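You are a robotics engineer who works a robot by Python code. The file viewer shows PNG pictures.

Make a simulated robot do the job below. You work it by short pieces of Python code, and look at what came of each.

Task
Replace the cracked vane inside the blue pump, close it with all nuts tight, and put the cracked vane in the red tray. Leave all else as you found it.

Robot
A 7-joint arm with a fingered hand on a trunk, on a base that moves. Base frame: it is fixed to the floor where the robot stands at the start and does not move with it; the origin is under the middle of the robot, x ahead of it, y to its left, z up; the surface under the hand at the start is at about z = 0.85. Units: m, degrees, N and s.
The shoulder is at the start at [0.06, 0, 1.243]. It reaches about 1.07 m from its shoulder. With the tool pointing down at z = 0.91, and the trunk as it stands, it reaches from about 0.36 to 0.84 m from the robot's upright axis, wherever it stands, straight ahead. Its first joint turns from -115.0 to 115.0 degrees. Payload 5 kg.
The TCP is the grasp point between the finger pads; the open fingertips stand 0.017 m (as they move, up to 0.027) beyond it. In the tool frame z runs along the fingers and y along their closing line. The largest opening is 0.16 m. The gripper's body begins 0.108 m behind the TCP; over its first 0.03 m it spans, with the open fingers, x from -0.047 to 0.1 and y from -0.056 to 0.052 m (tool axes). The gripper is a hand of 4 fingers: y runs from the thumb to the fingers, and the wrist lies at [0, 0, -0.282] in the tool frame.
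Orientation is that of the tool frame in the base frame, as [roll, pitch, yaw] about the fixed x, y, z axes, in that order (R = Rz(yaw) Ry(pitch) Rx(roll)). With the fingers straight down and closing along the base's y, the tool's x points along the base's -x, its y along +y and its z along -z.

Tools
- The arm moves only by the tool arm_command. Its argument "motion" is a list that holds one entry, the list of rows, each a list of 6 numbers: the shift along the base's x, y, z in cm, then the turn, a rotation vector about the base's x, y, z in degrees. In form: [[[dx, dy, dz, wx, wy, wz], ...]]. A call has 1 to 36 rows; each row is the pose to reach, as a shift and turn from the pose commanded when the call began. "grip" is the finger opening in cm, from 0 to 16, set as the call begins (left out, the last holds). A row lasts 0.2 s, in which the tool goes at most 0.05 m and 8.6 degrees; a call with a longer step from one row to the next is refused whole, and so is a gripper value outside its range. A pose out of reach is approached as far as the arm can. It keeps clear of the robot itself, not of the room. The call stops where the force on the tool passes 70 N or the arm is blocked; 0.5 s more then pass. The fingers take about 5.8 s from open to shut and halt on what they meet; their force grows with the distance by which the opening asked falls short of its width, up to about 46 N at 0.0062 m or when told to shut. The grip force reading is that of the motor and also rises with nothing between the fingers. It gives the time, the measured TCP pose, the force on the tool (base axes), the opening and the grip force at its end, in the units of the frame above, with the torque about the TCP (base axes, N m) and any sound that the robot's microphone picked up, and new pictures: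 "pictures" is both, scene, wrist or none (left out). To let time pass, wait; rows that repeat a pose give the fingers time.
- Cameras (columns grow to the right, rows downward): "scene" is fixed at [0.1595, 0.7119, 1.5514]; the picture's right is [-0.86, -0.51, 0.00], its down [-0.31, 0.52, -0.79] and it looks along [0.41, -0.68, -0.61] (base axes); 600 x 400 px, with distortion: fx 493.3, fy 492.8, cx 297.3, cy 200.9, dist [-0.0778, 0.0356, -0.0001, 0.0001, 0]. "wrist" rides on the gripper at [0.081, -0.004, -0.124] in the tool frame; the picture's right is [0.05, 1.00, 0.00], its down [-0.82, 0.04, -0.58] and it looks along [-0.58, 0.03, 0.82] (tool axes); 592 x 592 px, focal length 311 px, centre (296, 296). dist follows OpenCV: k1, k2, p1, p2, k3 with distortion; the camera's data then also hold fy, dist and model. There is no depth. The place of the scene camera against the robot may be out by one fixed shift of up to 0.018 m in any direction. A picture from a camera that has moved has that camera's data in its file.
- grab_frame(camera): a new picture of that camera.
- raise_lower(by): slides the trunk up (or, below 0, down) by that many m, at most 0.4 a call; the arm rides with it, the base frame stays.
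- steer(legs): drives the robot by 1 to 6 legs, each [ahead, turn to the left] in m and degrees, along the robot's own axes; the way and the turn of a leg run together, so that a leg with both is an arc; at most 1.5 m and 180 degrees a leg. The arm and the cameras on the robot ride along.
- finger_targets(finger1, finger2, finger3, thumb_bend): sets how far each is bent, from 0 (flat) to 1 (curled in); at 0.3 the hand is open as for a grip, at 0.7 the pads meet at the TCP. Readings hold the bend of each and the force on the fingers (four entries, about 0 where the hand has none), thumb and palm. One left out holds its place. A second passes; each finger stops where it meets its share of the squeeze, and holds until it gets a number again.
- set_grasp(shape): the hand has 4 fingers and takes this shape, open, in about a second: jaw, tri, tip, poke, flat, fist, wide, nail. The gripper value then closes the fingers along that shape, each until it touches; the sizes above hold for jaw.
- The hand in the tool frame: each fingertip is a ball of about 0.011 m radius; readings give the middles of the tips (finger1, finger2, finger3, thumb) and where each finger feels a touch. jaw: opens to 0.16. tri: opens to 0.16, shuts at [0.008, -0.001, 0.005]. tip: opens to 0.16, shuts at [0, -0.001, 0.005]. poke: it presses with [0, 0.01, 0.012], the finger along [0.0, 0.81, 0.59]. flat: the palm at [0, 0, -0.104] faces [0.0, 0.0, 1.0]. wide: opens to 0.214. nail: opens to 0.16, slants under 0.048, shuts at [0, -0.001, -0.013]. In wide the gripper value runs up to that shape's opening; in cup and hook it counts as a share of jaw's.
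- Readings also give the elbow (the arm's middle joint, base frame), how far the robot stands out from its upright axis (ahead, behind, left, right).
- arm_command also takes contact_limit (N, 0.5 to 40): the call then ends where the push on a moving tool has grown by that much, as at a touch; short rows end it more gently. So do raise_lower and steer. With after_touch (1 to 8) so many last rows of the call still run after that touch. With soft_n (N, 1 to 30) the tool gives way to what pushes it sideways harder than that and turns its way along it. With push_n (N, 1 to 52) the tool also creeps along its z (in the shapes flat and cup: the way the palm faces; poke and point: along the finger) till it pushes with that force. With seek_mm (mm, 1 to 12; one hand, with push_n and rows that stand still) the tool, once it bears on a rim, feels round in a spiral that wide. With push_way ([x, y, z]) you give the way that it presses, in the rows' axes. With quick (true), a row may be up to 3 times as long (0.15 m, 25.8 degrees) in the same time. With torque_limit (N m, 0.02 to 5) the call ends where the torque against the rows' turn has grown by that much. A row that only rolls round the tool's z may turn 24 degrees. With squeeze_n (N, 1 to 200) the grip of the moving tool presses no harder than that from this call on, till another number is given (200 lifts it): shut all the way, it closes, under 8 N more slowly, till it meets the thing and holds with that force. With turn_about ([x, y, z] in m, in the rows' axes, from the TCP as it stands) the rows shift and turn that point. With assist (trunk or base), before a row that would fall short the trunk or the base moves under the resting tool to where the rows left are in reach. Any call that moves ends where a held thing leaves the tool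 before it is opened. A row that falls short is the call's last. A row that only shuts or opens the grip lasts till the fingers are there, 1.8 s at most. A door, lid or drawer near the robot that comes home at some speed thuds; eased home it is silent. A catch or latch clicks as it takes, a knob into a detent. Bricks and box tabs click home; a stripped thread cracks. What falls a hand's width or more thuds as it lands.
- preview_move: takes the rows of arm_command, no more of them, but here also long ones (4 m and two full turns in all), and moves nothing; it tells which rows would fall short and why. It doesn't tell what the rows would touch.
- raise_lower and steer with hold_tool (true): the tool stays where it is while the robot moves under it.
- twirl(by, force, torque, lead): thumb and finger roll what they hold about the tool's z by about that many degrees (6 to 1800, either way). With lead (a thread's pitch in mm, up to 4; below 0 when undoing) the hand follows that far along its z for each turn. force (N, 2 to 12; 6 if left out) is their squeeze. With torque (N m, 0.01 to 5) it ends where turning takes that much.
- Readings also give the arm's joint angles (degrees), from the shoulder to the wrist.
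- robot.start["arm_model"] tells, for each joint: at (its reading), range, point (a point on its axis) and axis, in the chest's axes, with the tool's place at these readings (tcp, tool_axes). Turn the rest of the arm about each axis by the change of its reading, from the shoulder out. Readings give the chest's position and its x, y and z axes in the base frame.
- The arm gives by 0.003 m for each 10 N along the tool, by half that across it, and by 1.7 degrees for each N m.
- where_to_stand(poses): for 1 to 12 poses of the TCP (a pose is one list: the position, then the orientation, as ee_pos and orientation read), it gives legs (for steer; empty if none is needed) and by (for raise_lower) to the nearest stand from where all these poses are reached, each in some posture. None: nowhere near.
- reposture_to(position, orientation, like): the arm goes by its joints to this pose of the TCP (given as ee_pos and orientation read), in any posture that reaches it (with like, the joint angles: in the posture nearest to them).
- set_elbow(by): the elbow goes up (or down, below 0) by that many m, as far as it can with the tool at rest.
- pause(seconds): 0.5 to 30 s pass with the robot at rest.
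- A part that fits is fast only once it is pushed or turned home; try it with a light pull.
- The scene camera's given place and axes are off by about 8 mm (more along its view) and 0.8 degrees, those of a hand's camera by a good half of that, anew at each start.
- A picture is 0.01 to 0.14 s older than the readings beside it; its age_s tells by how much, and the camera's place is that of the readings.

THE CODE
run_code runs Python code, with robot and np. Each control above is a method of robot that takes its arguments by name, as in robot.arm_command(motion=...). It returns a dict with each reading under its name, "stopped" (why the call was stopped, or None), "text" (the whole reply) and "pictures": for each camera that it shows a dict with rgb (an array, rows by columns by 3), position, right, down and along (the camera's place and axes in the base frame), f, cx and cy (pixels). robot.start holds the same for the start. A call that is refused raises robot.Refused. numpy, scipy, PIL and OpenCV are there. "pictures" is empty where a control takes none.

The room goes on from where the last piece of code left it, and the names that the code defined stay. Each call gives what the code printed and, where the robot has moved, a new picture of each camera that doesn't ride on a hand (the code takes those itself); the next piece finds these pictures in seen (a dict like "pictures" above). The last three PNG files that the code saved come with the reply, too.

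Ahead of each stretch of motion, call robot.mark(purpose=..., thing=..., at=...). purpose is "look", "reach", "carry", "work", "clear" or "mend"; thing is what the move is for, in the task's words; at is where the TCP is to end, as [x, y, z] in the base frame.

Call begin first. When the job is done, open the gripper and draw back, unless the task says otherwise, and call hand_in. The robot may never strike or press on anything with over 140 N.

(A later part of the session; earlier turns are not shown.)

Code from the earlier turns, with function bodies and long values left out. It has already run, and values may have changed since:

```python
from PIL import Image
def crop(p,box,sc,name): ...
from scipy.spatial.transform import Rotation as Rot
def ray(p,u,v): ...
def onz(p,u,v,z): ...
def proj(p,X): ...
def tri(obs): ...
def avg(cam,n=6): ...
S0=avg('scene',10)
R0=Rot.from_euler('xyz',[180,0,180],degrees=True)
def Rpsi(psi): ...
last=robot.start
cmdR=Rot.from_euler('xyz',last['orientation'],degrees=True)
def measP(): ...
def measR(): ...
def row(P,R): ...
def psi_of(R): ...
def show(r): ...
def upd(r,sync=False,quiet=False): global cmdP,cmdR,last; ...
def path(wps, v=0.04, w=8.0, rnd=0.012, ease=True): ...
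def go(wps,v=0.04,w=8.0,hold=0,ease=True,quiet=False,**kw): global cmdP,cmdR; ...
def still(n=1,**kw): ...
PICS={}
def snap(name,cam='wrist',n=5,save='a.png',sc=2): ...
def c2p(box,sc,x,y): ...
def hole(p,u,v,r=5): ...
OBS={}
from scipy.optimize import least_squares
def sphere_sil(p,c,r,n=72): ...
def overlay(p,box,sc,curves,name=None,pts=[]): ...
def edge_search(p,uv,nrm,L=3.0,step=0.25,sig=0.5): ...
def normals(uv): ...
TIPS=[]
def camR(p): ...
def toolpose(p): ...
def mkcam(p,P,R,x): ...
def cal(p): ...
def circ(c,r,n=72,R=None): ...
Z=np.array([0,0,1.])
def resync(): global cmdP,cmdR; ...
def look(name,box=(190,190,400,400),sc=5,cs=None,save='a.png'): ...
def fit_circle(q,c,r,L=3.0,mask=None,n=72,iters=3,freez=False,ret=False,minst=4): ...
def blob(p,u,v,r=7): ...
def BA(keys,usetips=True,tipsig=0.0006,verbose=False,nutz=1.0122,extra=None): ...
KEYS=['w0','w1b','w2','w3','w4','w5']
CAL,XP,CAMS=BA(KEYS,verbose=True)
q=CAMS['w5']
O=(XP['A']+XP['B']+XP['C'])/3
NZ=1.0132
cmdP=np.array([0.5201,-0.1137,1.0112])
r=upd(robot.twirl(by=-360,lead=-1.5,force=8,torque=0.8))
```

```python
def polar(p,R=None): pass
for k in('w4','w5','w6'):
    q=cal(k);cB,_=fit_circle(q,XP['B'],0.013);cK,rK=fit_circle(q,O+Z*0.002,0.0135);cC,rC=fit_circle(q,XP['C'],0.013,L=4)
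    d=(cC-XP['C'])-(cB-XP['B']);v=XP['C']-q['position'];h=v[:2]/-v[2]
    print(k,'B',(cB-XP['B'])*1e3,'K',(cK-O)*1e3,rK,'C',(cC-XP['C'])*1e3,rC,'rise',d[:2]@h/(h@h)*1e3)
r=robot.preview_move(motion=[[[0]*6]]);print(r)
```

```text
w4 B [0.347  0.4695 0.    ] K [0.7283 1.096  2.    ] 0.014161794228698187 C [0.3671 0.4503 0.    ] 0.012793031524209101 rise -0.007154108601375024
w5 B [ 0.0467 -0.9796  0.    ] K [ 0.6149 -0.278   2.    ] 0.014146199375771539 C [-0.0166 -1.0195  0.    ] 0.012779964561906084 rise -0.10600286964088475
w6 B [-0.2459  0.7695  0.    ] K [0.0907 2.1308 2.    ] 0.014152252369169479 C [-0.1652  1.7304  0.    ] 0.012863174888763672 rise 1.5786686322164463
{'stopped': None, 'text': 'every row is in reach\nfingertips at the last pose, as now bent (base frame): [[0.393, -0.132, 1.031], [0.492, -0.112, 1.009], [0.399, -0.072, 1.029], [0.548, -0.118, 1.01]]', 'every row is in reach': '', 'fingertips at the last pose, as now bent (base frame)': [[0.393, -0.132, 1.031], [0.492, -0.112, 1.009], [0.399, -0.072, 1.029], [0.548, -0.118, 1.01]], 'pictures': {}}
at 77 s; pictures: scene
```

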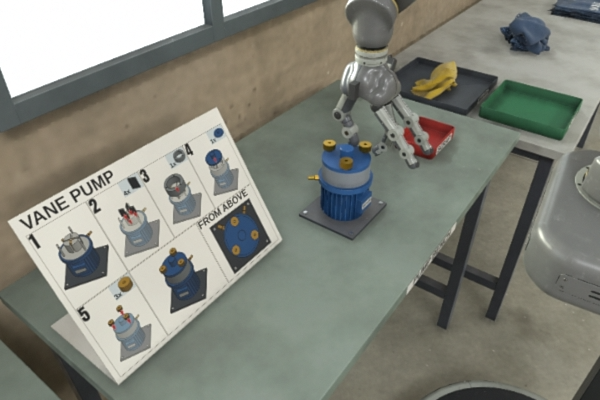

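```python
cmdR=Rpsi(84.4);cmdP=np.array([*XP['C'][:2],1.0145])
go([((*XP['C'][:2],1.0138),35)],w=20)
look('w7');
```

```text
t 78.1 stop None P [0.5193, -0.1159, 1.0132] o [179.3, -0.7, -145.5] F [-0.1, -0.1, -1.0] T [-0.01, 0.0, 0.0] w 0.033 ff 0.1
    {"joints allow a turn about the tool's z of": [360.0, -60.0]}
cal P [ 0.5199 -0.1154  1.0133] off [-0.1554 -1.8636 -0.4702] [ 0.1971  0.9156 -0.4968] tips [0.0004, 0.0269, 0.0052] [0.0001, -0.0295, 0.0039]
at 78 s; pictures: scene, a.png
```

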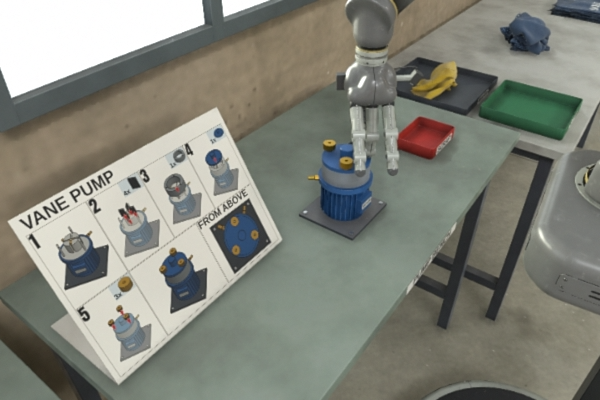

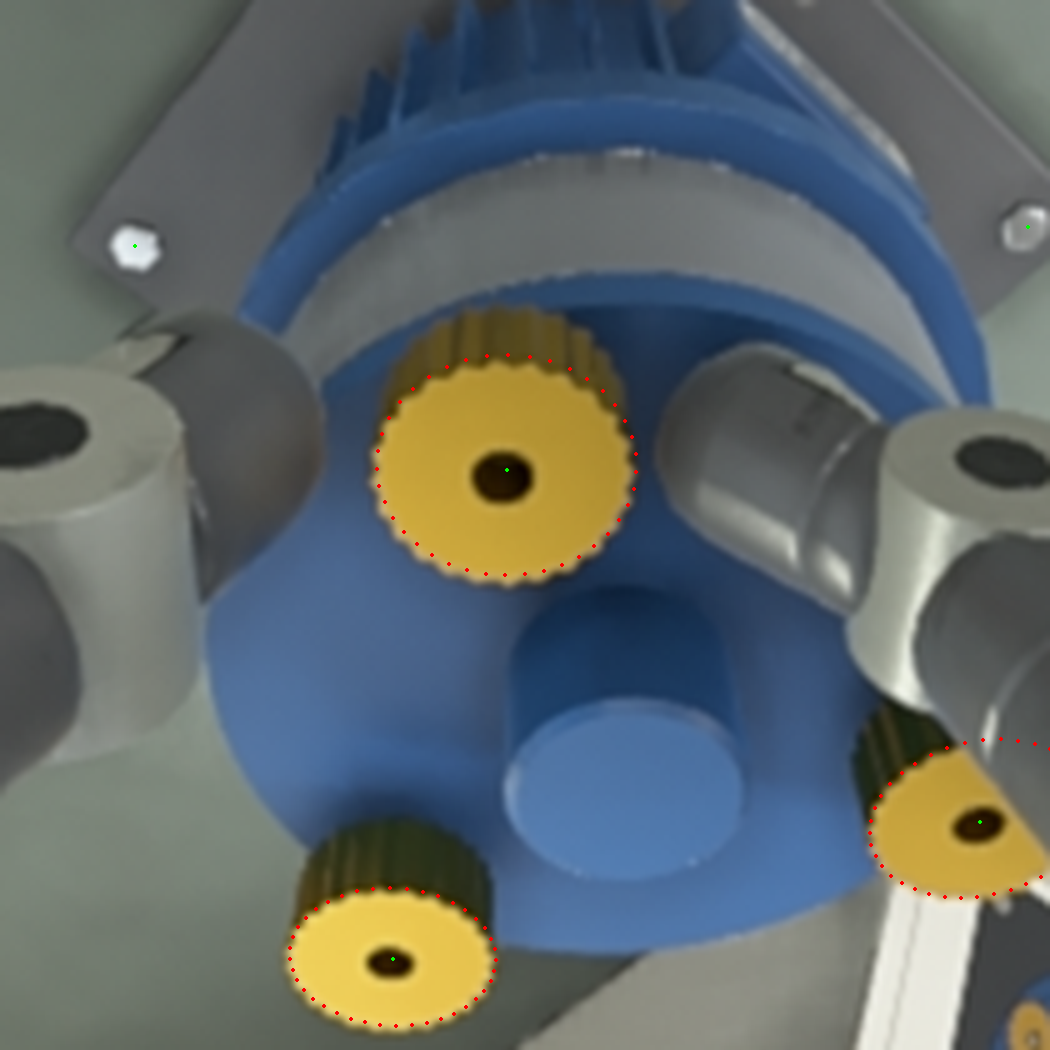

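```python
cmdR=Rot.from_rotvec([-0.1,0.95,-0.4],degrees=True)*cmdR;cmdP=cmdP+np.array([-0.2,-1.1,-0.3])*1e-3
go([((*XP['C'][:2],1.0138),35)],grip=3.0,ease=False)
r=upd(robot.twirl(by=-1800,lead=-1.5,force=8));print(r['text'])
look('w8');
```

```text
t 78.8 stop None P [0.5175, -0.1145, 1.0153] o [179.9, 0.0, -144.6] F [0.0, 0.7, -1.1] T [0.02, 0.0, -0.03] w 0.029 ff 0.0
    {"joints allow a turn about the tool's z of": [360.0, -60.0]}
t 147.7 stop None P [0.5183, -0.1154, 1.0149] o [178.7, -1.2, -104.7] F [-0.6, 0.1, 0.5] T [0.01, 0.0, -0.03] w 0.0478 ff 0.0
    {'mean force': [-0.19, -0.02, -0.36], 'fingers rolled': -401.0, 'strokes': 7}
t: 147.7
ee_pos: [0.5183, -0.1154, 1.0149]
orientation: [178.7, -1.2, -104.7]
wrist_force: [-0.6, 0.1, 0.5]
mean force: [-0.19, -0.02, -0.36]
wrist_torque: [0.01, 0.0, -0.03]
gripper_width: 0.0478
finger_force: 0.0
shape: tip
bend: [0.02, 0.58, 0.01, 0.58]
finger forces: [0.1, 0.1, 0.0, 0.0, 0.0, 0.0]
fingertips: [[0.0294, 0.1238, -0.0136], [0.0, 0.0354, 0.0052], [-0.0302, 0.1258, -0.0151], [-0.0004, -0.0379, 0.0043]]
joint angles: [51.4, 33.2, 45.8, 115.6, -48.5, 54.7, -165.1]
elbow: [0.2279, -0.166, 1.5529]
trunk travel left (down, up): [-0.852, 0.138]
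robot x, y, heading: [-0.0005, 0.0012, -0.0]
stands out: [0.608, 0.302, 0.345, 0.345]
chest position: [0.0009, 0.0006, 1.2422]
chest axes: [[1.0, 0.0, -0.0001], [0.0, 1.0, 0.0], [0.0001, 0.0, 1.0]]
fingers rolled: -401.0
strokes: 7
cal P [ 0.519  -0.1151  1.015 ] off [-1.0704 -1.5229  1.2459] [-0.1108  1.8197 40.2637] tips [0.0, 0.0354, 0.0052] [-0.0004, -0.0379, 0.0043]
at 148 s; pictures: scene, a.png
```

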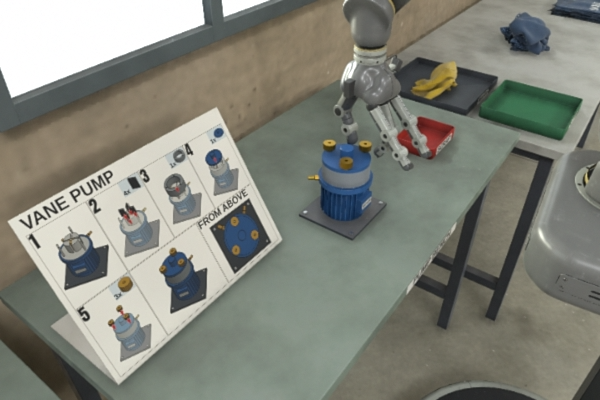

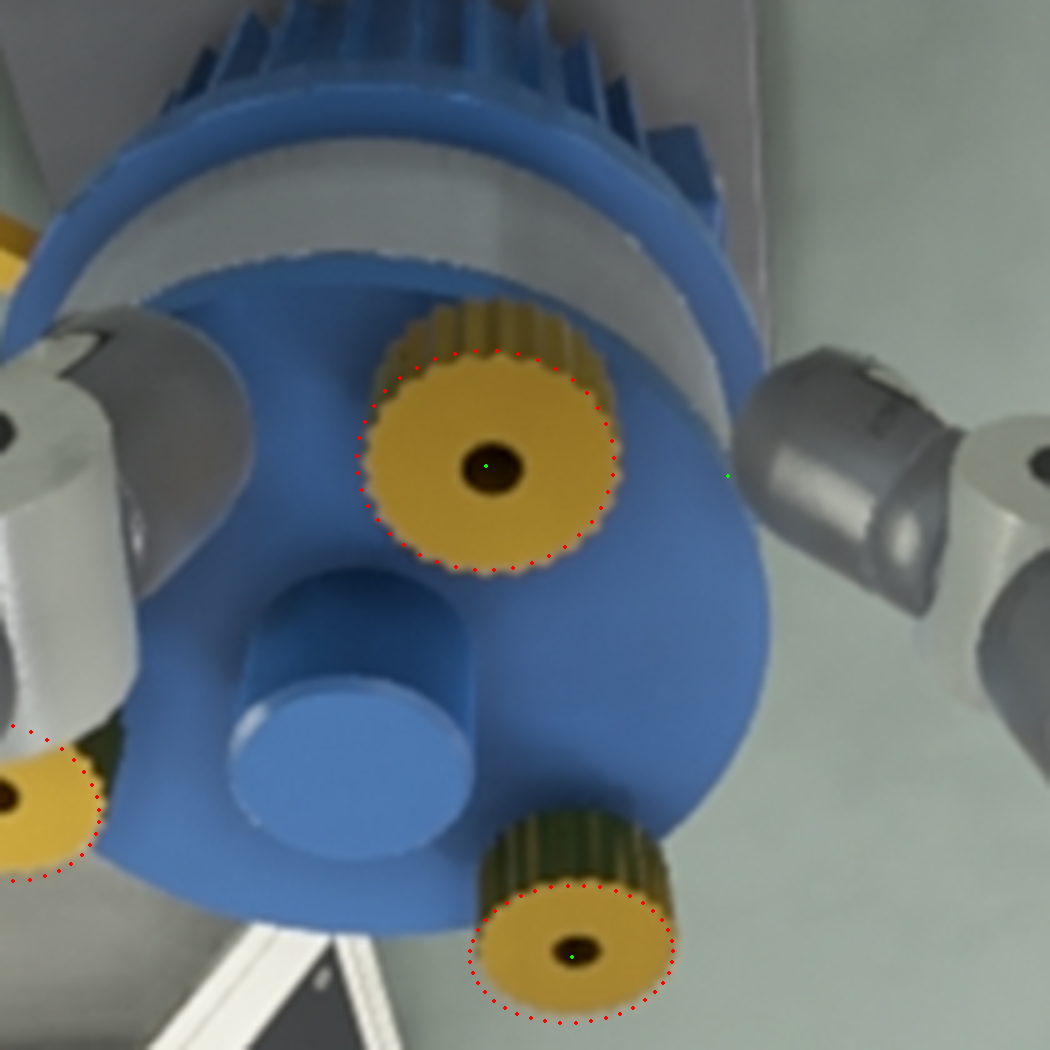

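```python
def rise(k,n='C',refs='B'):
    q=cal(k);dB=np.mean([fit_circle(q,XP[m],0.013)[0]-XP[m] for m in refs],0);cK,rK=fit_circle(q,O+Z*0.002,0.0141);cC,rC=fit_circle(q,XP[n]+dB,0.013,L=5)
    d=(cC-XP[n])-dB;v=XP[n]-q['position'];h=v[:2]/-v[2]
    print(k,'ref',dB*1e3,'K',(cK-O)*1e3,rK,n,(cC-XP[n])*1e3,rC,'rise',d[:2]@h/(h@h)*1e3, 'vs knob',((cC-XP[n])-(cK-O))[:2]@h/(h@h)*1e3)
for k in('w5','w6','w8'): rise(k)
rise('w7',refs='A')
s=snap('s8','scene',n=10,save=None)
a=overlay(S0,(315,130,385,180),12,[]);b=overlay(s,(315,130,385,180),12,[]);Image.fromarray(np.vstack([a,b])).save('b.png')
a=overlay(PICS['w5'],(245,235,335,325),8,[]);b=overlay(PICS['w8'],(245,235,335,325),8,[]);Image.fromarray((255*(np.hstack([a,b])/255)**0.6).astype(np.uint8)).save('a.png')
```

```text
w5 ref [ 0.0467 -0.9796  0.    ] K [ 0.615  -0.2781  2.    ] 0.014146202083571952 C [-0.0164 -1.0195  0.    ] 0.012779948105803155 rise -0.10591628478997385 vs knob -1.493124563269624
w6 ref [-0.2459  0.7695  0.    ] K [0.0908 2.1304 2.    ] 0.014152355487830042 C [-0.166   1.7293  0.    ] 0.012863342022684413 rise 1.5767212762674097 vs knob -0.6915946427417377
w8 ref [-0.8564 -1.2949  0.    ] K [-0.4036 -0.1791  2.    ] 0.014072043838242803 C [-0.5175  0.5715  0.    ] 0.012961042995288805 rise 3.0887522940944043 vs knob 1.1491112144405207
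w7 ref [0.7808 0.0737 0.    ] K [1.3248 0.9324 2.    ] 0.014234275525133715 C [1.049  0.2286 0.    ] 0.01295851915203186 rise 0.4900091343870928 vs knob -1.0175723430471737
at 148 s; pictures: b.png, a.png
```

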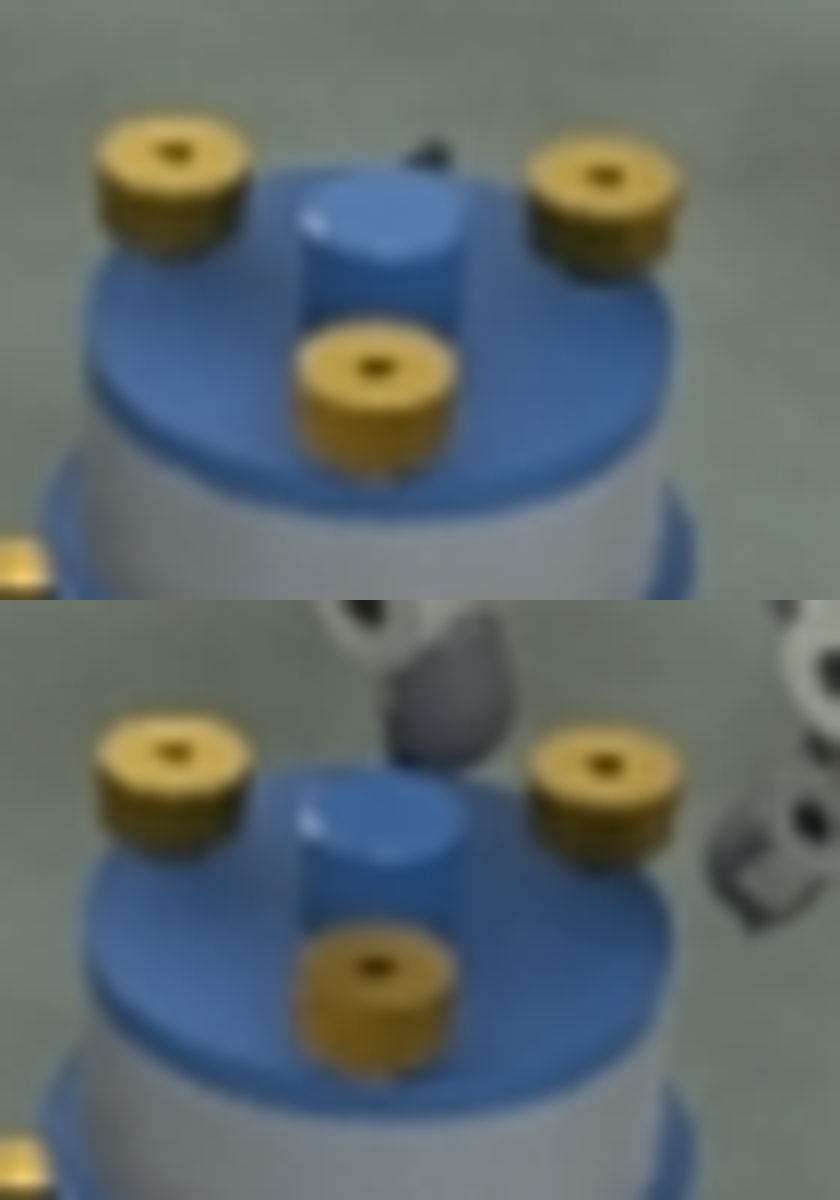

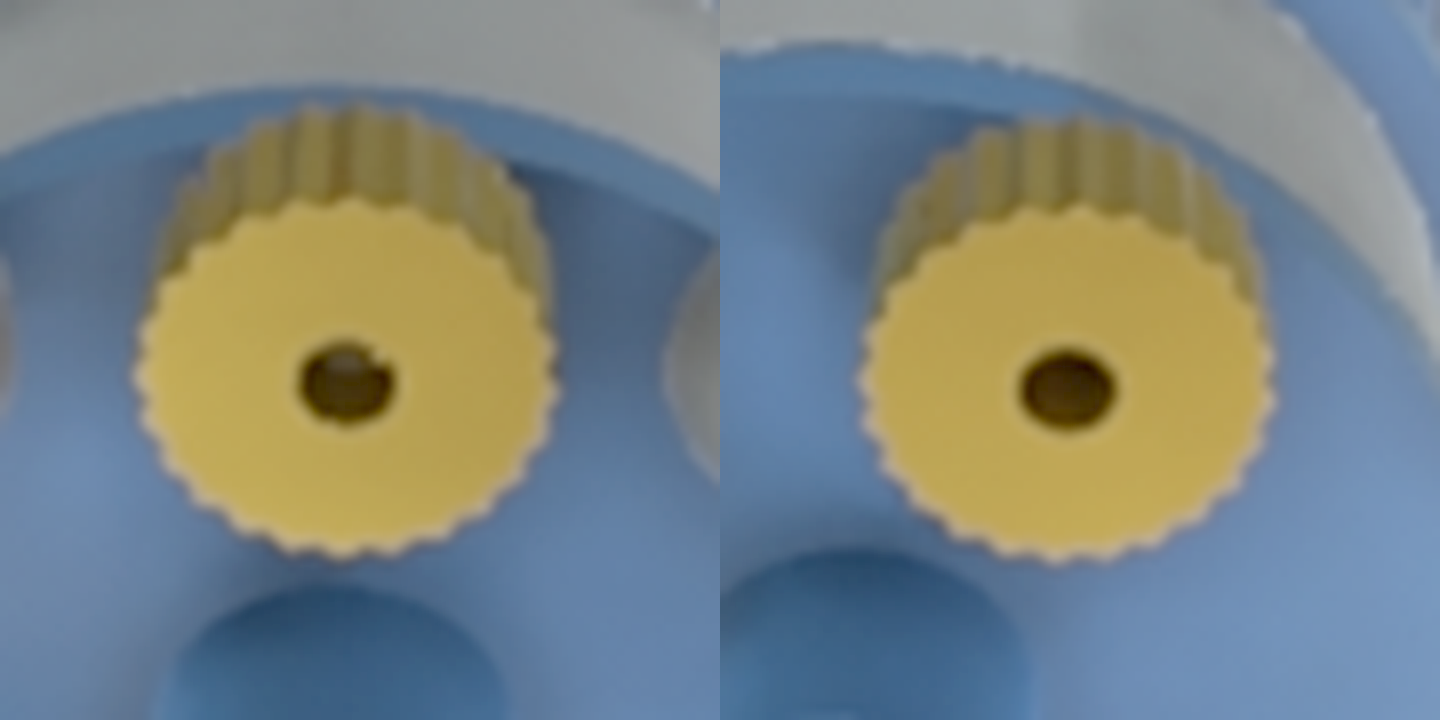

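```python
cmdR=cal('w8')['R'];cmdP=np.array([0.5196,-0.1141,1.0150])
zc=1.0150
robot.mark(purpose='work',thing='near right nut of the blue pump',at=[*XP['C'][:2],1.022])
go([((*XP['C'][:2],zc),5)],w=20,grip=3.6)
look('w9',save='b.png')
still(1,grip=0,squeeze_n=9);print(last['fingertips'],last['finger forces'])
go([((*XP['C'][:2],zc+0.0016),85)],w=22,hold=2)
look('w10');
```

```text
t 149.2 stop None P [0.5213, -0.1139, 1.0162] o [-179.9, -0.1, -174.9] F [0.1, -0.4, -0.1] T [0.03, 0.0, 0.01] w 0.0362 ff 0.1
    {"joints allow a turn about the tool's z of": [360.0, -80.0]}
cal P [ 0.5207 -0.1135  1.0168] off [0.6549 0.0659 1.7571] [-0.0636  0.0525  0.0483] tips [-0.0001, 0.0303, 0.0075] [-0.0003, -0.0312, 0.0043]
t 150.7 stop None P [0.521, -0.1137, 1.0158] o [-179.9, 0.0, -174.7] F [0.6, -0.3, 0.3] T [-0.01, -0.02, 0.02] w 0.0225 ff 9.1
    {'mean force': [-0.09, 0.37, 0.09], 'touch': [None, [0.0001, 0.0122, 0.0057], None, [-0.0003, -0.0134, 0.0049]], "joints allow a turn about the tool's z of": [360.0, -80.0]}
[[0.0303, 0.1124, -0.0063], [-0.0001, 0.0199, 0.0061], [-0.0305, 0.1122, -0.0043], [0.0005, -0.0233, 0.0044]] [0.0, 7.3, 0.1, 0.0, 7.1, 0.0]
t 152.2 stop None P [0.5192, -0.1143, 1.0171] o [-180.0, -0.1, -94.5] F [-0.6, 1.6, -1.1] T [0.03, 0.04, -0.01] w 0.0214 ff 9.0
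    {'mean force': [0.28, 3.65, -1.62], 'touch': [None, [0.0004, 0.0131, 0.0059], None, [-0.0002, -0.0129, 0.0032]], "joints allow a turn about the tool's z of": [360.0, 0.0]}
cal P [ 0.5199 -0.1142  1.017 ] off [-0.1399 -0.6284  0.3914] [-0.0815  0.0417  0.4629] tips [-0.0002, 0.0208, 0.0059] [0.0005, -0.0233, 0.0044]
at 152 s; pictures: scene, b.png, a.png
```

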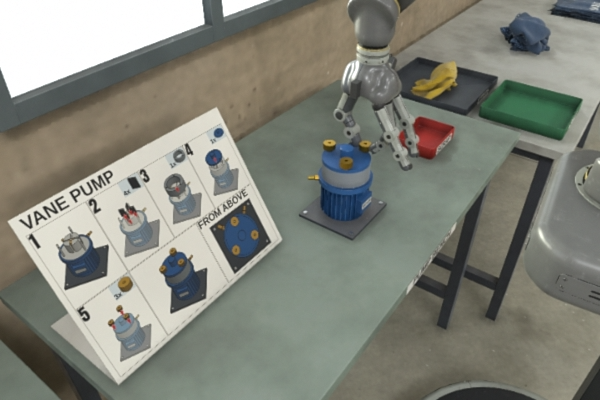

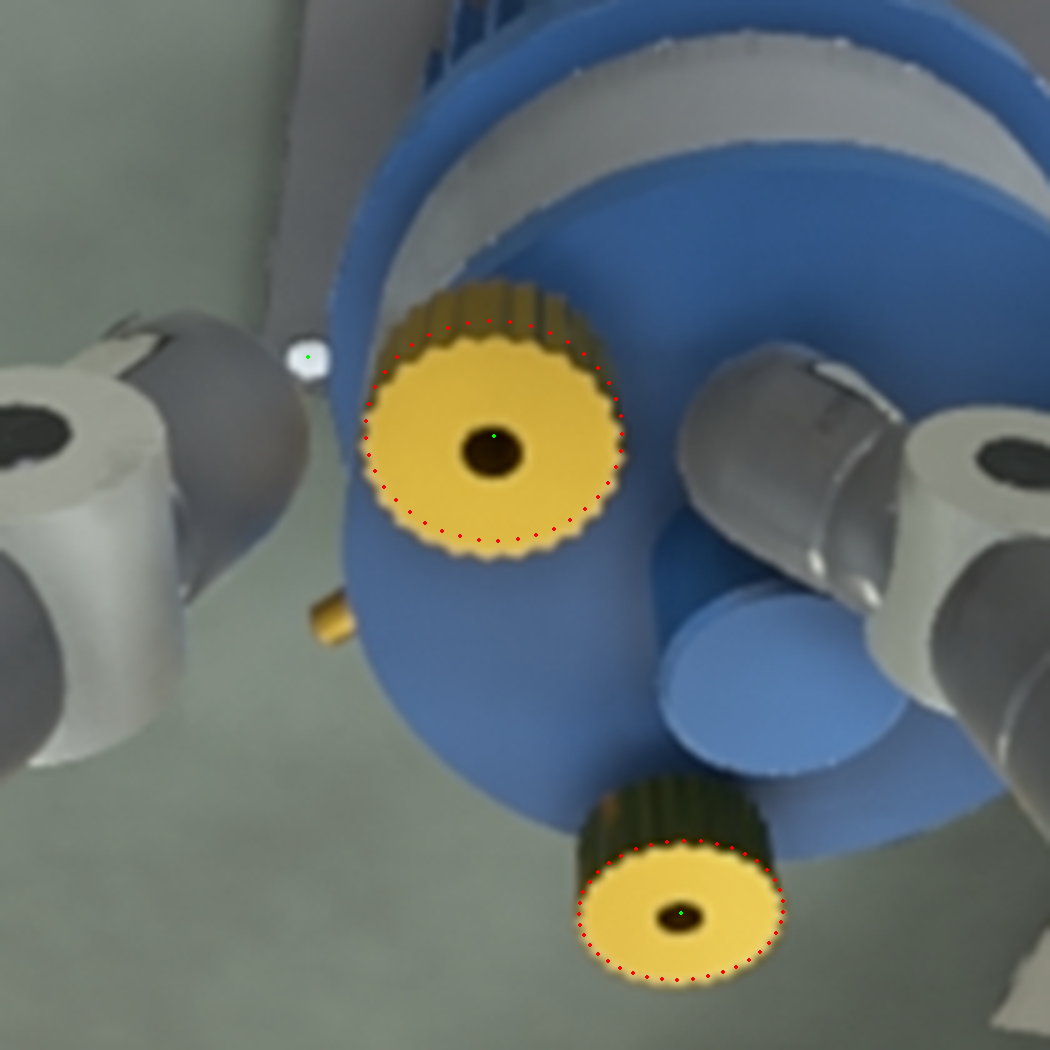

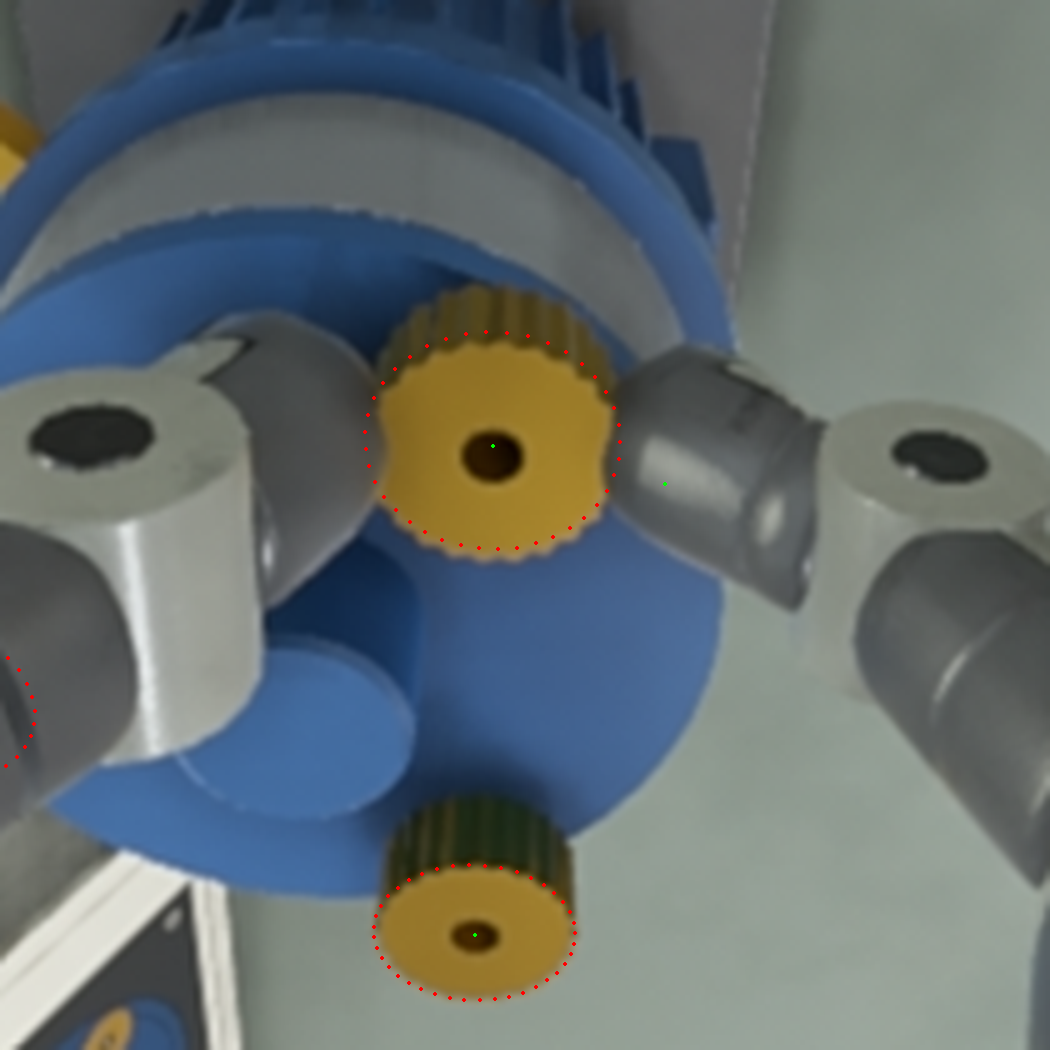

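```python
def go(wps,v=0.04,w=8.0,hold=0,pre=0,ease=True,quiet=False,**kw):
    global cmdP,cmdR
    rows,P,R=path(wps,v,w,ease=ease)
    rows=np.vstack([np.zeros((pre,6)),rows]+[rows[-1:]]*hold)
    r=robot.arm_command(motion=[np.round(rows,4).tolist()],**kw)
    cmdP=P.copy();cmdR=R
    upd(r,sync=bool(r['stopped']) or 'push_n' in kw or 'soft_n' in kw,quiet=quiet)
    return r
def extras(r): return {k:v for k,v in r.items() if k not in robot.start and k not in('mean force','touch',"joints allow a turn about the tool's z of")}
def undo(n,a0,a1,maxn,sq=9,pull=0.0028):
    global zc
    xy=XP[n][:2]
    for i in range(maxn):
        if last['finger_force']>2:
            r=go([((*xy,zc),a0)],w=22,pre=1,grip=3.5,quiet=True)
            if r['stopped'] or np.linalg.norm(r['wrist_force'])>4: show(r);return
        r=go([((*xy,zc+pull),a1)],w=22,pre=1,hold=3,grip=0,squeeze_n=sq,quiet=True)
        p=snap('_',n=1,save=None);h=hole(p,288,283,9)
        print(i,r['t'],round(zc,4),r['ee_pos'],r.get('mean force'),r['wrist_torque'][2],r['gripper_width'],r['finger_force'],np.round(h,1),extras(r))
        zc+=0.0014*(a1-a0)/360
        if r['stopped'] or r['mean force'][2]>-1.2 or r['gripper_width']<0.018: show(r);return
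zc=1.0138
undo('C',5,85,4)
look('w11');rise('w11')
```

```text
0 157.4 1.0138 [0.5194, -0.1129, 1.0156] [0.24, 4.47, -4.1] -0.06 0.0184 9.0 [289.  282.2] {}
1 163.8 1.0141 [0.5194, -0.1129, 1.0145] [-1.61, 2.12, -2.35] -0.06 0.0199 8.6 [289.8 282. ] {}
2 168.8 1.0144 [0.5181, -0.1132, 1.0173] [1.41, 2.08, -4.17] 0.01 0.019 9.0 [286.9 283. ] {}
3 174.6 1.0147 [0.519, -0.1134, 1.0164] [-0.59, 0.31, -3.2] -0.02 0.0199 8.7 [288.6 282.6] {}
cal P [ 0.519  -0.1138  1.0164] off [-1.0786 -0.2676 -1.1218] [0.1628 0.1675 0.3243] tips [0.0001, 0.0216, 0.0069] [-0.0003, -0.0226, 0.0035]
w11 ref [-1.3716  0.3849  0.    ] K [-0.5479  1.3296  2.    ] 0.014326419063477428 C [-1.0755  2.4892  0.    ] 0.013055826675416016 rise 3.391616209550082 vs knob 1.7663501706400988
at 175 s; pictures: scene, a.png
```

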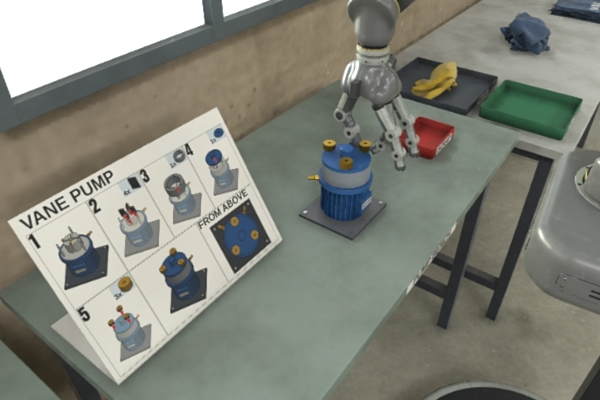

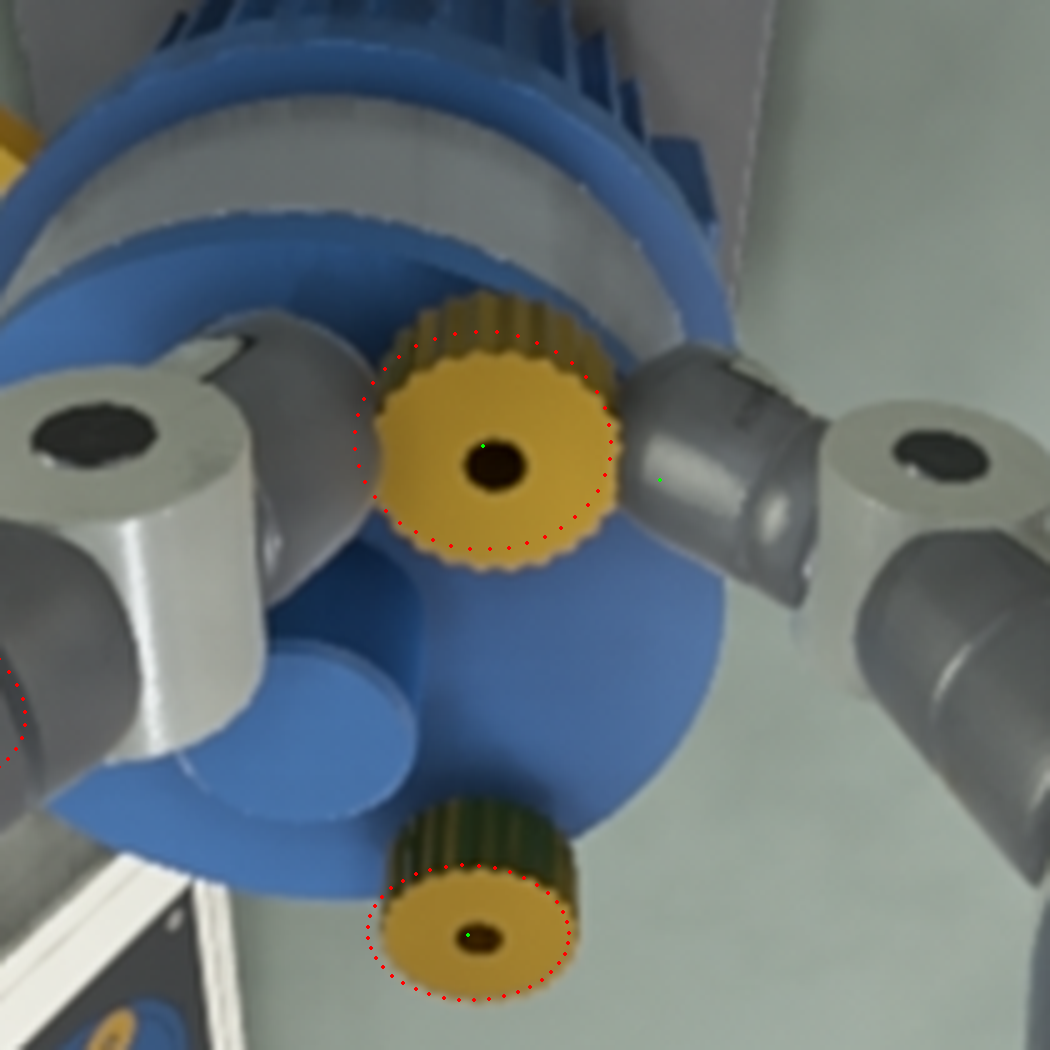

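```python
def srise(n,s=None):
    s=s or avg('scene',8);u,v=OBS['s0'][n];a=hole(S0,u,v,2.6);b=hole(s,a[0],a[1]-RISE.get(n,0)/2.55,2.6);RISE[n]=(a[1]-b[1])*2.55;return RISE[n]
RISE={'C':2.5};print(srise('C',PICS['s8']),srise('C'))
def undo(n,a0,a1,maxn,sq=9,pull=0.0028):
    global zc
    xy=XP[n][:2]
    for i in range(maxn):
        if last['finger_force']>2:
            r=go([((*xy,zc),a0)],w=22,pre=1,grip=3.5,quiet=True)
            if r['stopped'] or np.linalg.norm(r['wrist_force'])>4: show(r);return
        r=go([((*xy,zc+pull),a1)],w=22,pre=1,hold=3,grip=0,squeeze_n=sq,quiet=True)
        print(i,r['t'],round(zc,4),r['ee_pos'],r.get('mean force'),r['wrist_torque'][2],r['gripper_width'],r['finger_force'],extras(r))
        zc+=0.0010*(a1-a0)/360;TURN[n]=TURN.get(n,0)+a1-a0
        if r['stopped'] or r['mean force'][2]>-1.2 or r['gripper_width']<0.015: show(r);return
TURN={'C':761+400};zc=1.0146
undo('C',5,85,10)
look('w12');rise('w12');RISE['C']+=1;print(srise('C'),TURN)
```

```text
2.446632522855827 4.088514699359096
0 179.7 1.0146 [0.518, -0.115, 1.0178] [-1.31, 0.8, -5.38] -0.01 0.0212 8.3 {}
1 185.8 1.0148 [0.5188, -0.1145, 1.0167] [-2.03, 0.8, -3.28] -0.03 0.0202 8.9 {}
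2 191.8 1.015 [0.5199, -0.1142, 1.0176] [-1.09, 1.06, -3.97] -0.05 0.0207 9.6 {}
3 197.7 1.0153 [0.5193, -0.1143, 1.0185] [-1.37, 0.4, -0.36] 0.01 0.0207 8.7 {}
t 197.7 stop None P [0.5193, -0.1143, 1.0185] o [179.8, -0.2, -94.9] F [-1.1, -0.2, -1.1] T [0.01, 0.02, 0.01] w 0.0207 ff 8.7
    {'mean force': [-1.37, 0.4, -0.36], 'touch': [None, [0.001, 0.0132, 0.0062], None, [-0.0009, -0.0136, 0.0041]], "joints allow a turn about the tool's z of": [360.0, 0.0]}
cal P [ 0.52   -0.1138  1.0183] off [-0.0563 -0.1888  0.2522] [-0.0366  0.2139  0.0808] tips [-0.0006, 0.0217, 0.0054] [-0.0001, -0.0229, 0.0043]
w12 ref [-0.6628  0.139   0.    ] K [-0.007   1.1904  2.    ] 0.014289359309640898 C [0.2497 4.7191 0.    ] 0.013501332176253803 rise 7.593004360866124 vs knob 5.78831130718481
5.273890806802232 {'C': 1481}
at 198 s; pictures: scene, a.png
```

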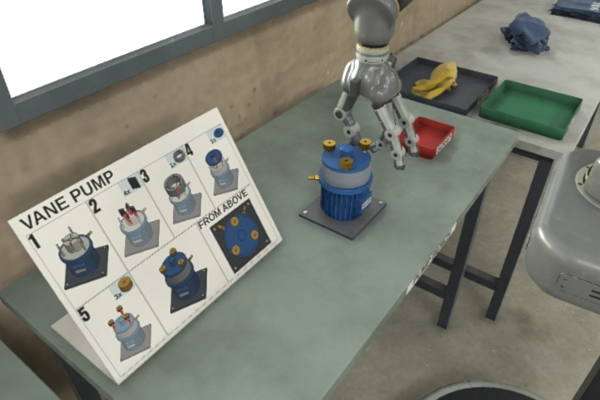

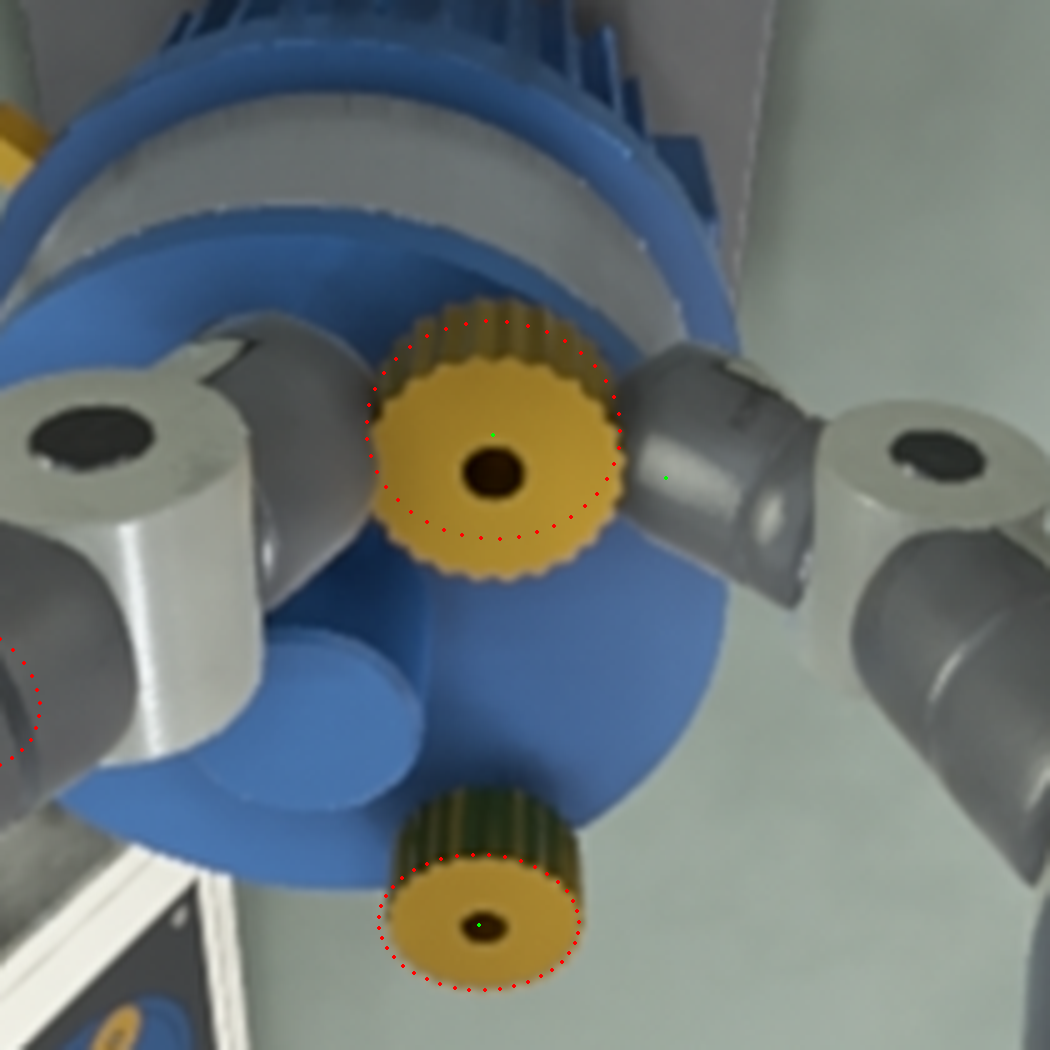

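```python
SPOT={'C':(0.445,-0.235,60),'A':(0.39,-0.15,35),'B':(0.39,-0.04,-10)}
def nut_in_hand(k,r=0.0129):
    p=PICS[k];q=mkcam(p,np.zeros(3),R0,CAL);h=hole(p,288,283,11);h=hole(p,*h,8);c0=onz(q,*h,0.0)
    mask=lambda uv,c: np.abs(uv[:,1]-c[1])>0.35*np.ptp(uv[:,1])/2
    c,_=fit_circle(q,c0,r,mask=mask,freez=True,n=144);return R0.inv().apply(c),h
print(nut_in_hand('w12'),nut_in_hand('w11'),nut_in_hand('w5'))
x,y,a=SPOT['C'];xy=XP['C'][:2]
robot.mark(purpose='carry',thing='near right nut of the blue pump',at=[x,y,0.869])
go([((*xy,1.036),85,0.008),((0.50,-0.15,1.045),78,0.025),((x,y,0.99),a),((x,y,0.885),a)])
look('w13',box=(150,150,450,400),sc=4);print(nut_in_hand('w13'));crop(snap('s13','scene',save=None),(350,110,470,230),8,'b.png')
```

```text
(array([-0.0004,  0.0001, -0.0001]), (np.float64(288.12842435875064), np.float64(284.13557843308325))) (array([-0.0012,  0.0002,  0.0027]), (np.float64(288.5616862772401), np.float64(282.6078987676669))) (array([-0.0005, -0.0002,  0.0015]), (np.float64(287.7859454944137), np.float64(282.5714733214994)))
t 200.4 stop None P [0.4441, -0.2366, 0.8866] o [179.8, 0.1, -119.8] F [-0.8, -0.5, -0.8] T [0.05, -0.04, 0.02] w 0.0207 ff 9.1
    {'touch': [None, [0.0004, 0.0114, 0.0054], None, [0.0005, -0.0131, 0.0041]], "joints allow a turn about the tool's z of": [360.0, -30.0]}
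cal P [ 0.4443 -0.2358  0.8866] off [-0.6878 -0.8462  1.6376] [0.1931 0.1073 0.221 ] tips [-0.0002, 0.0199, 0.0059] [-0.0001, -0.0229, 0.0043]
(array([-0.0025, -0.    ,  0.0036]), (np.float64(288.2737770857662), np.float64(284.04126119112493)))
at 200 s; pictures: scene, a.png, b.png
```

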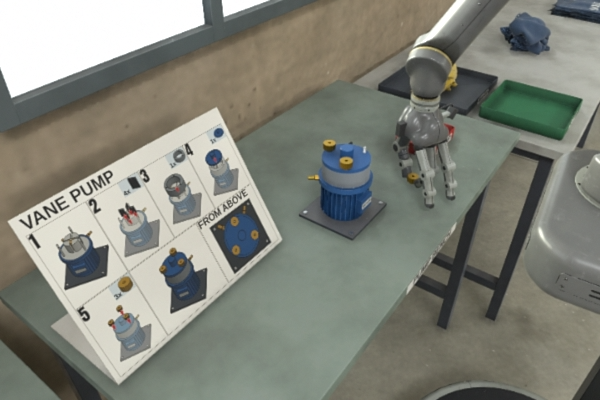

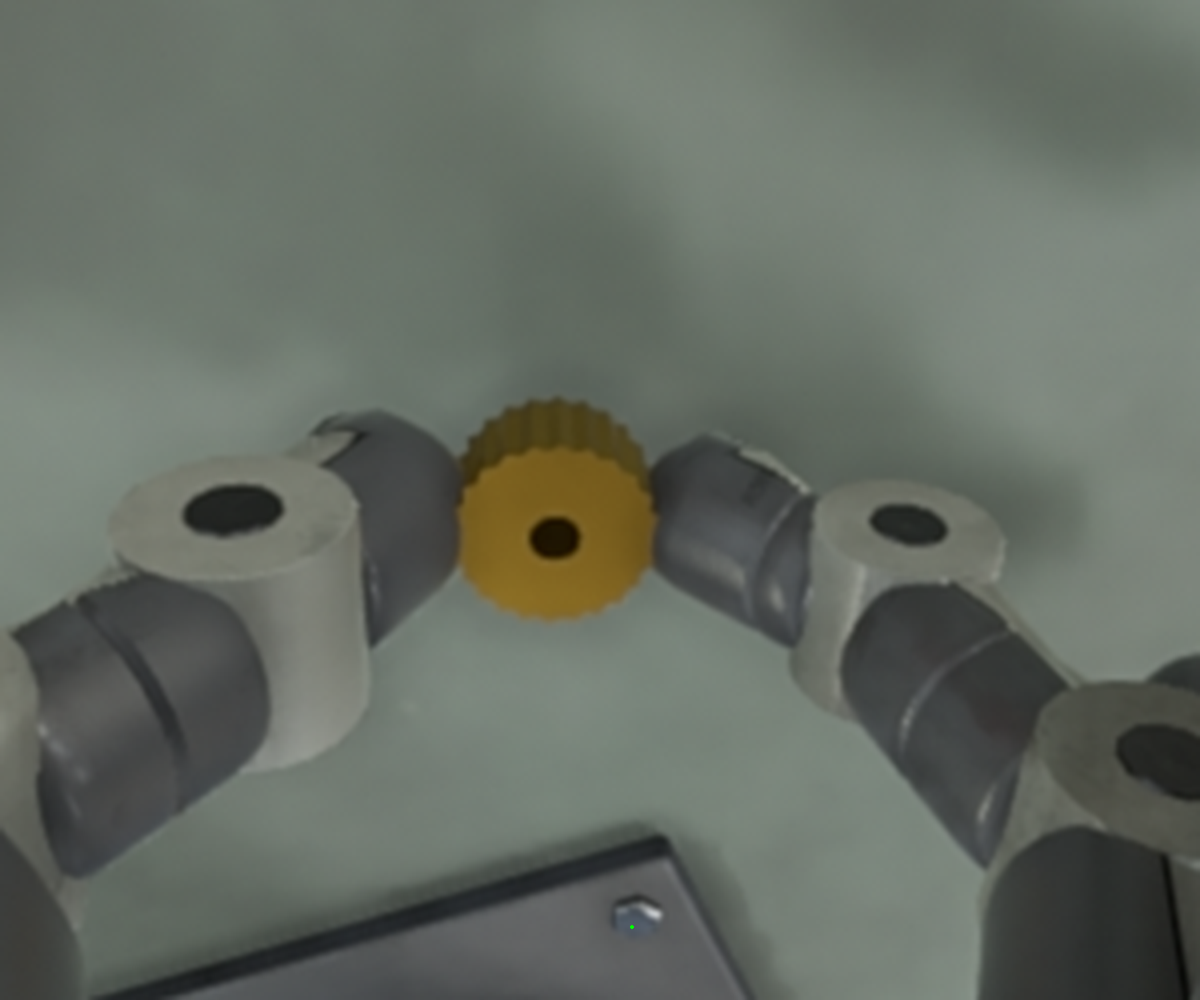

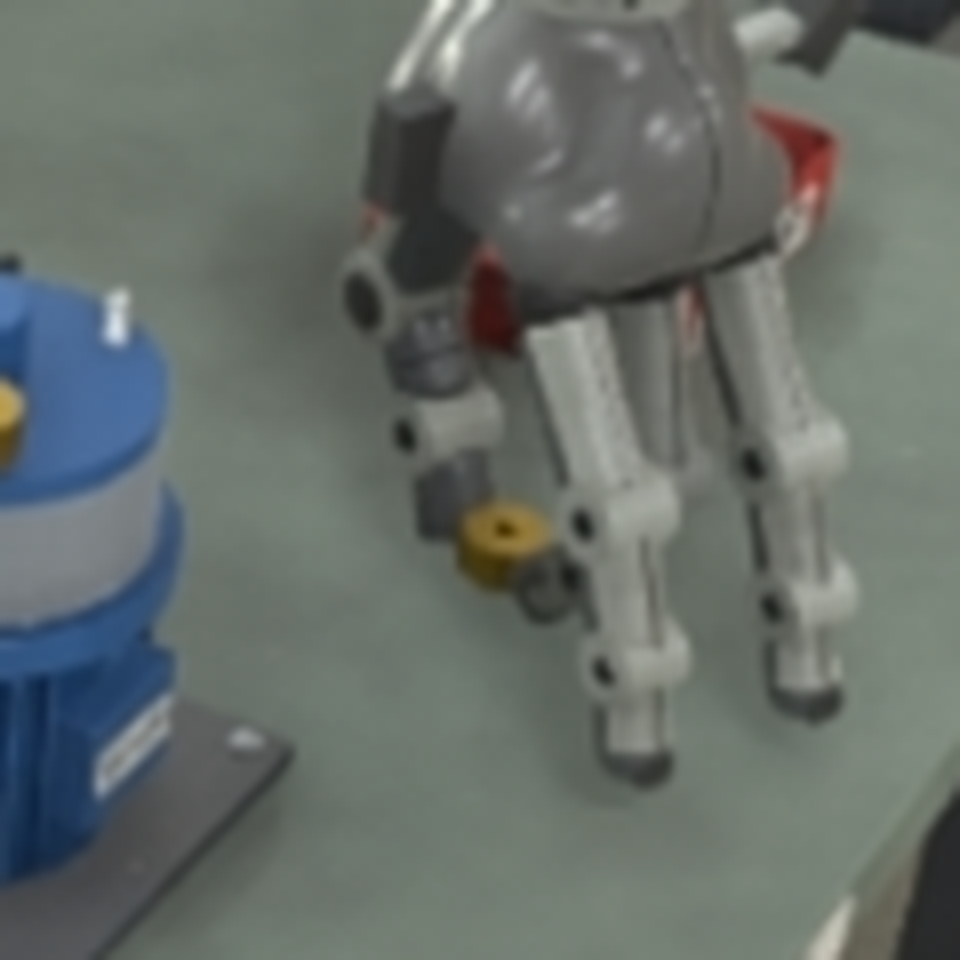

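```python
go([((x,y,0.873),a,0.005),((x,y,0.862),a,0.002)],contact_limit=2.5);print(last['fingertips'])
robot.mark(purpose='clear',thing='near right nut of the blue pump',at=[x,y,0.87])
still(1,grip=4.4);print(last['fingertips'])
look('w14',box=(150,150,450,400),sc=4);print(nut_in_hand('w14'))
```

```text
t 202.6 stop stopped in row 9: the force on the tool changed by as much as was asked; the commanded pose now lies on the row's line, as far along as the tool got P [0.4449, -0.2376, 0.8684] o [179.9, 0.1, -119.9] F [-0.5, 1.1, 1.0] T [-0.03, -0.06, -0.02] w 0.0208 ff 8.9
    {'touch': [None, [0.0006, 0.0133, 0.0058], None, [-0.0004, -0.0139, 0.0058]], "joints allow a turn about the tool's z of": [360.0, -30.0], 'stopped in row 9': "the force on the tool changed by as much as was asked; the commanded pose now lies on the row's line, as far along as the tool got"}
[[0.0302, 0.0951, 0.0048], [-0.0002, 0.0199, 0.0059], [-0.0302, 0.0939, 0.005], [-0.0001, -0.0229, 0.0043]]
t 204.1 stop None P [0.445, -0.2377, 0.8684] o [179.9, 0.1, -119.9] F [0.4, 0.3, 1.5] T [0.0, -0.01, 0.02] w 0.0485 ff 5.8
    {'mean force': [0.05, 0.37, 1.05], 'touch': [None, [0.0007, 0.0349, 0.0192], None, [0.0008, -0.0398, 0.0195]], "joints allow a turn about the tool's z of": [360.0, -30.0]}
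[[0.0306, 0.1233, -0.0131], [-0.0002, 0.0361, 0.0064], [-0.0302, 0.1239, -0.014], [0.0002, -0.034, 0.0043]]
cal P [ 0.4452 -0.237   0.8682] off [ 0.2681  0.6139 -0.163 ] [0.0967 0.0746 0.1095] tips [-0.0002, 0.0361, 0.0064] [0.0002, -0.034, 0.0043]
(array([-0.0022, -0.0004,  0.0038]), (np.float64(287.4282858044828), np.float64(283.1800484057666)))
at 204 s; pictures: scene, a.png
```

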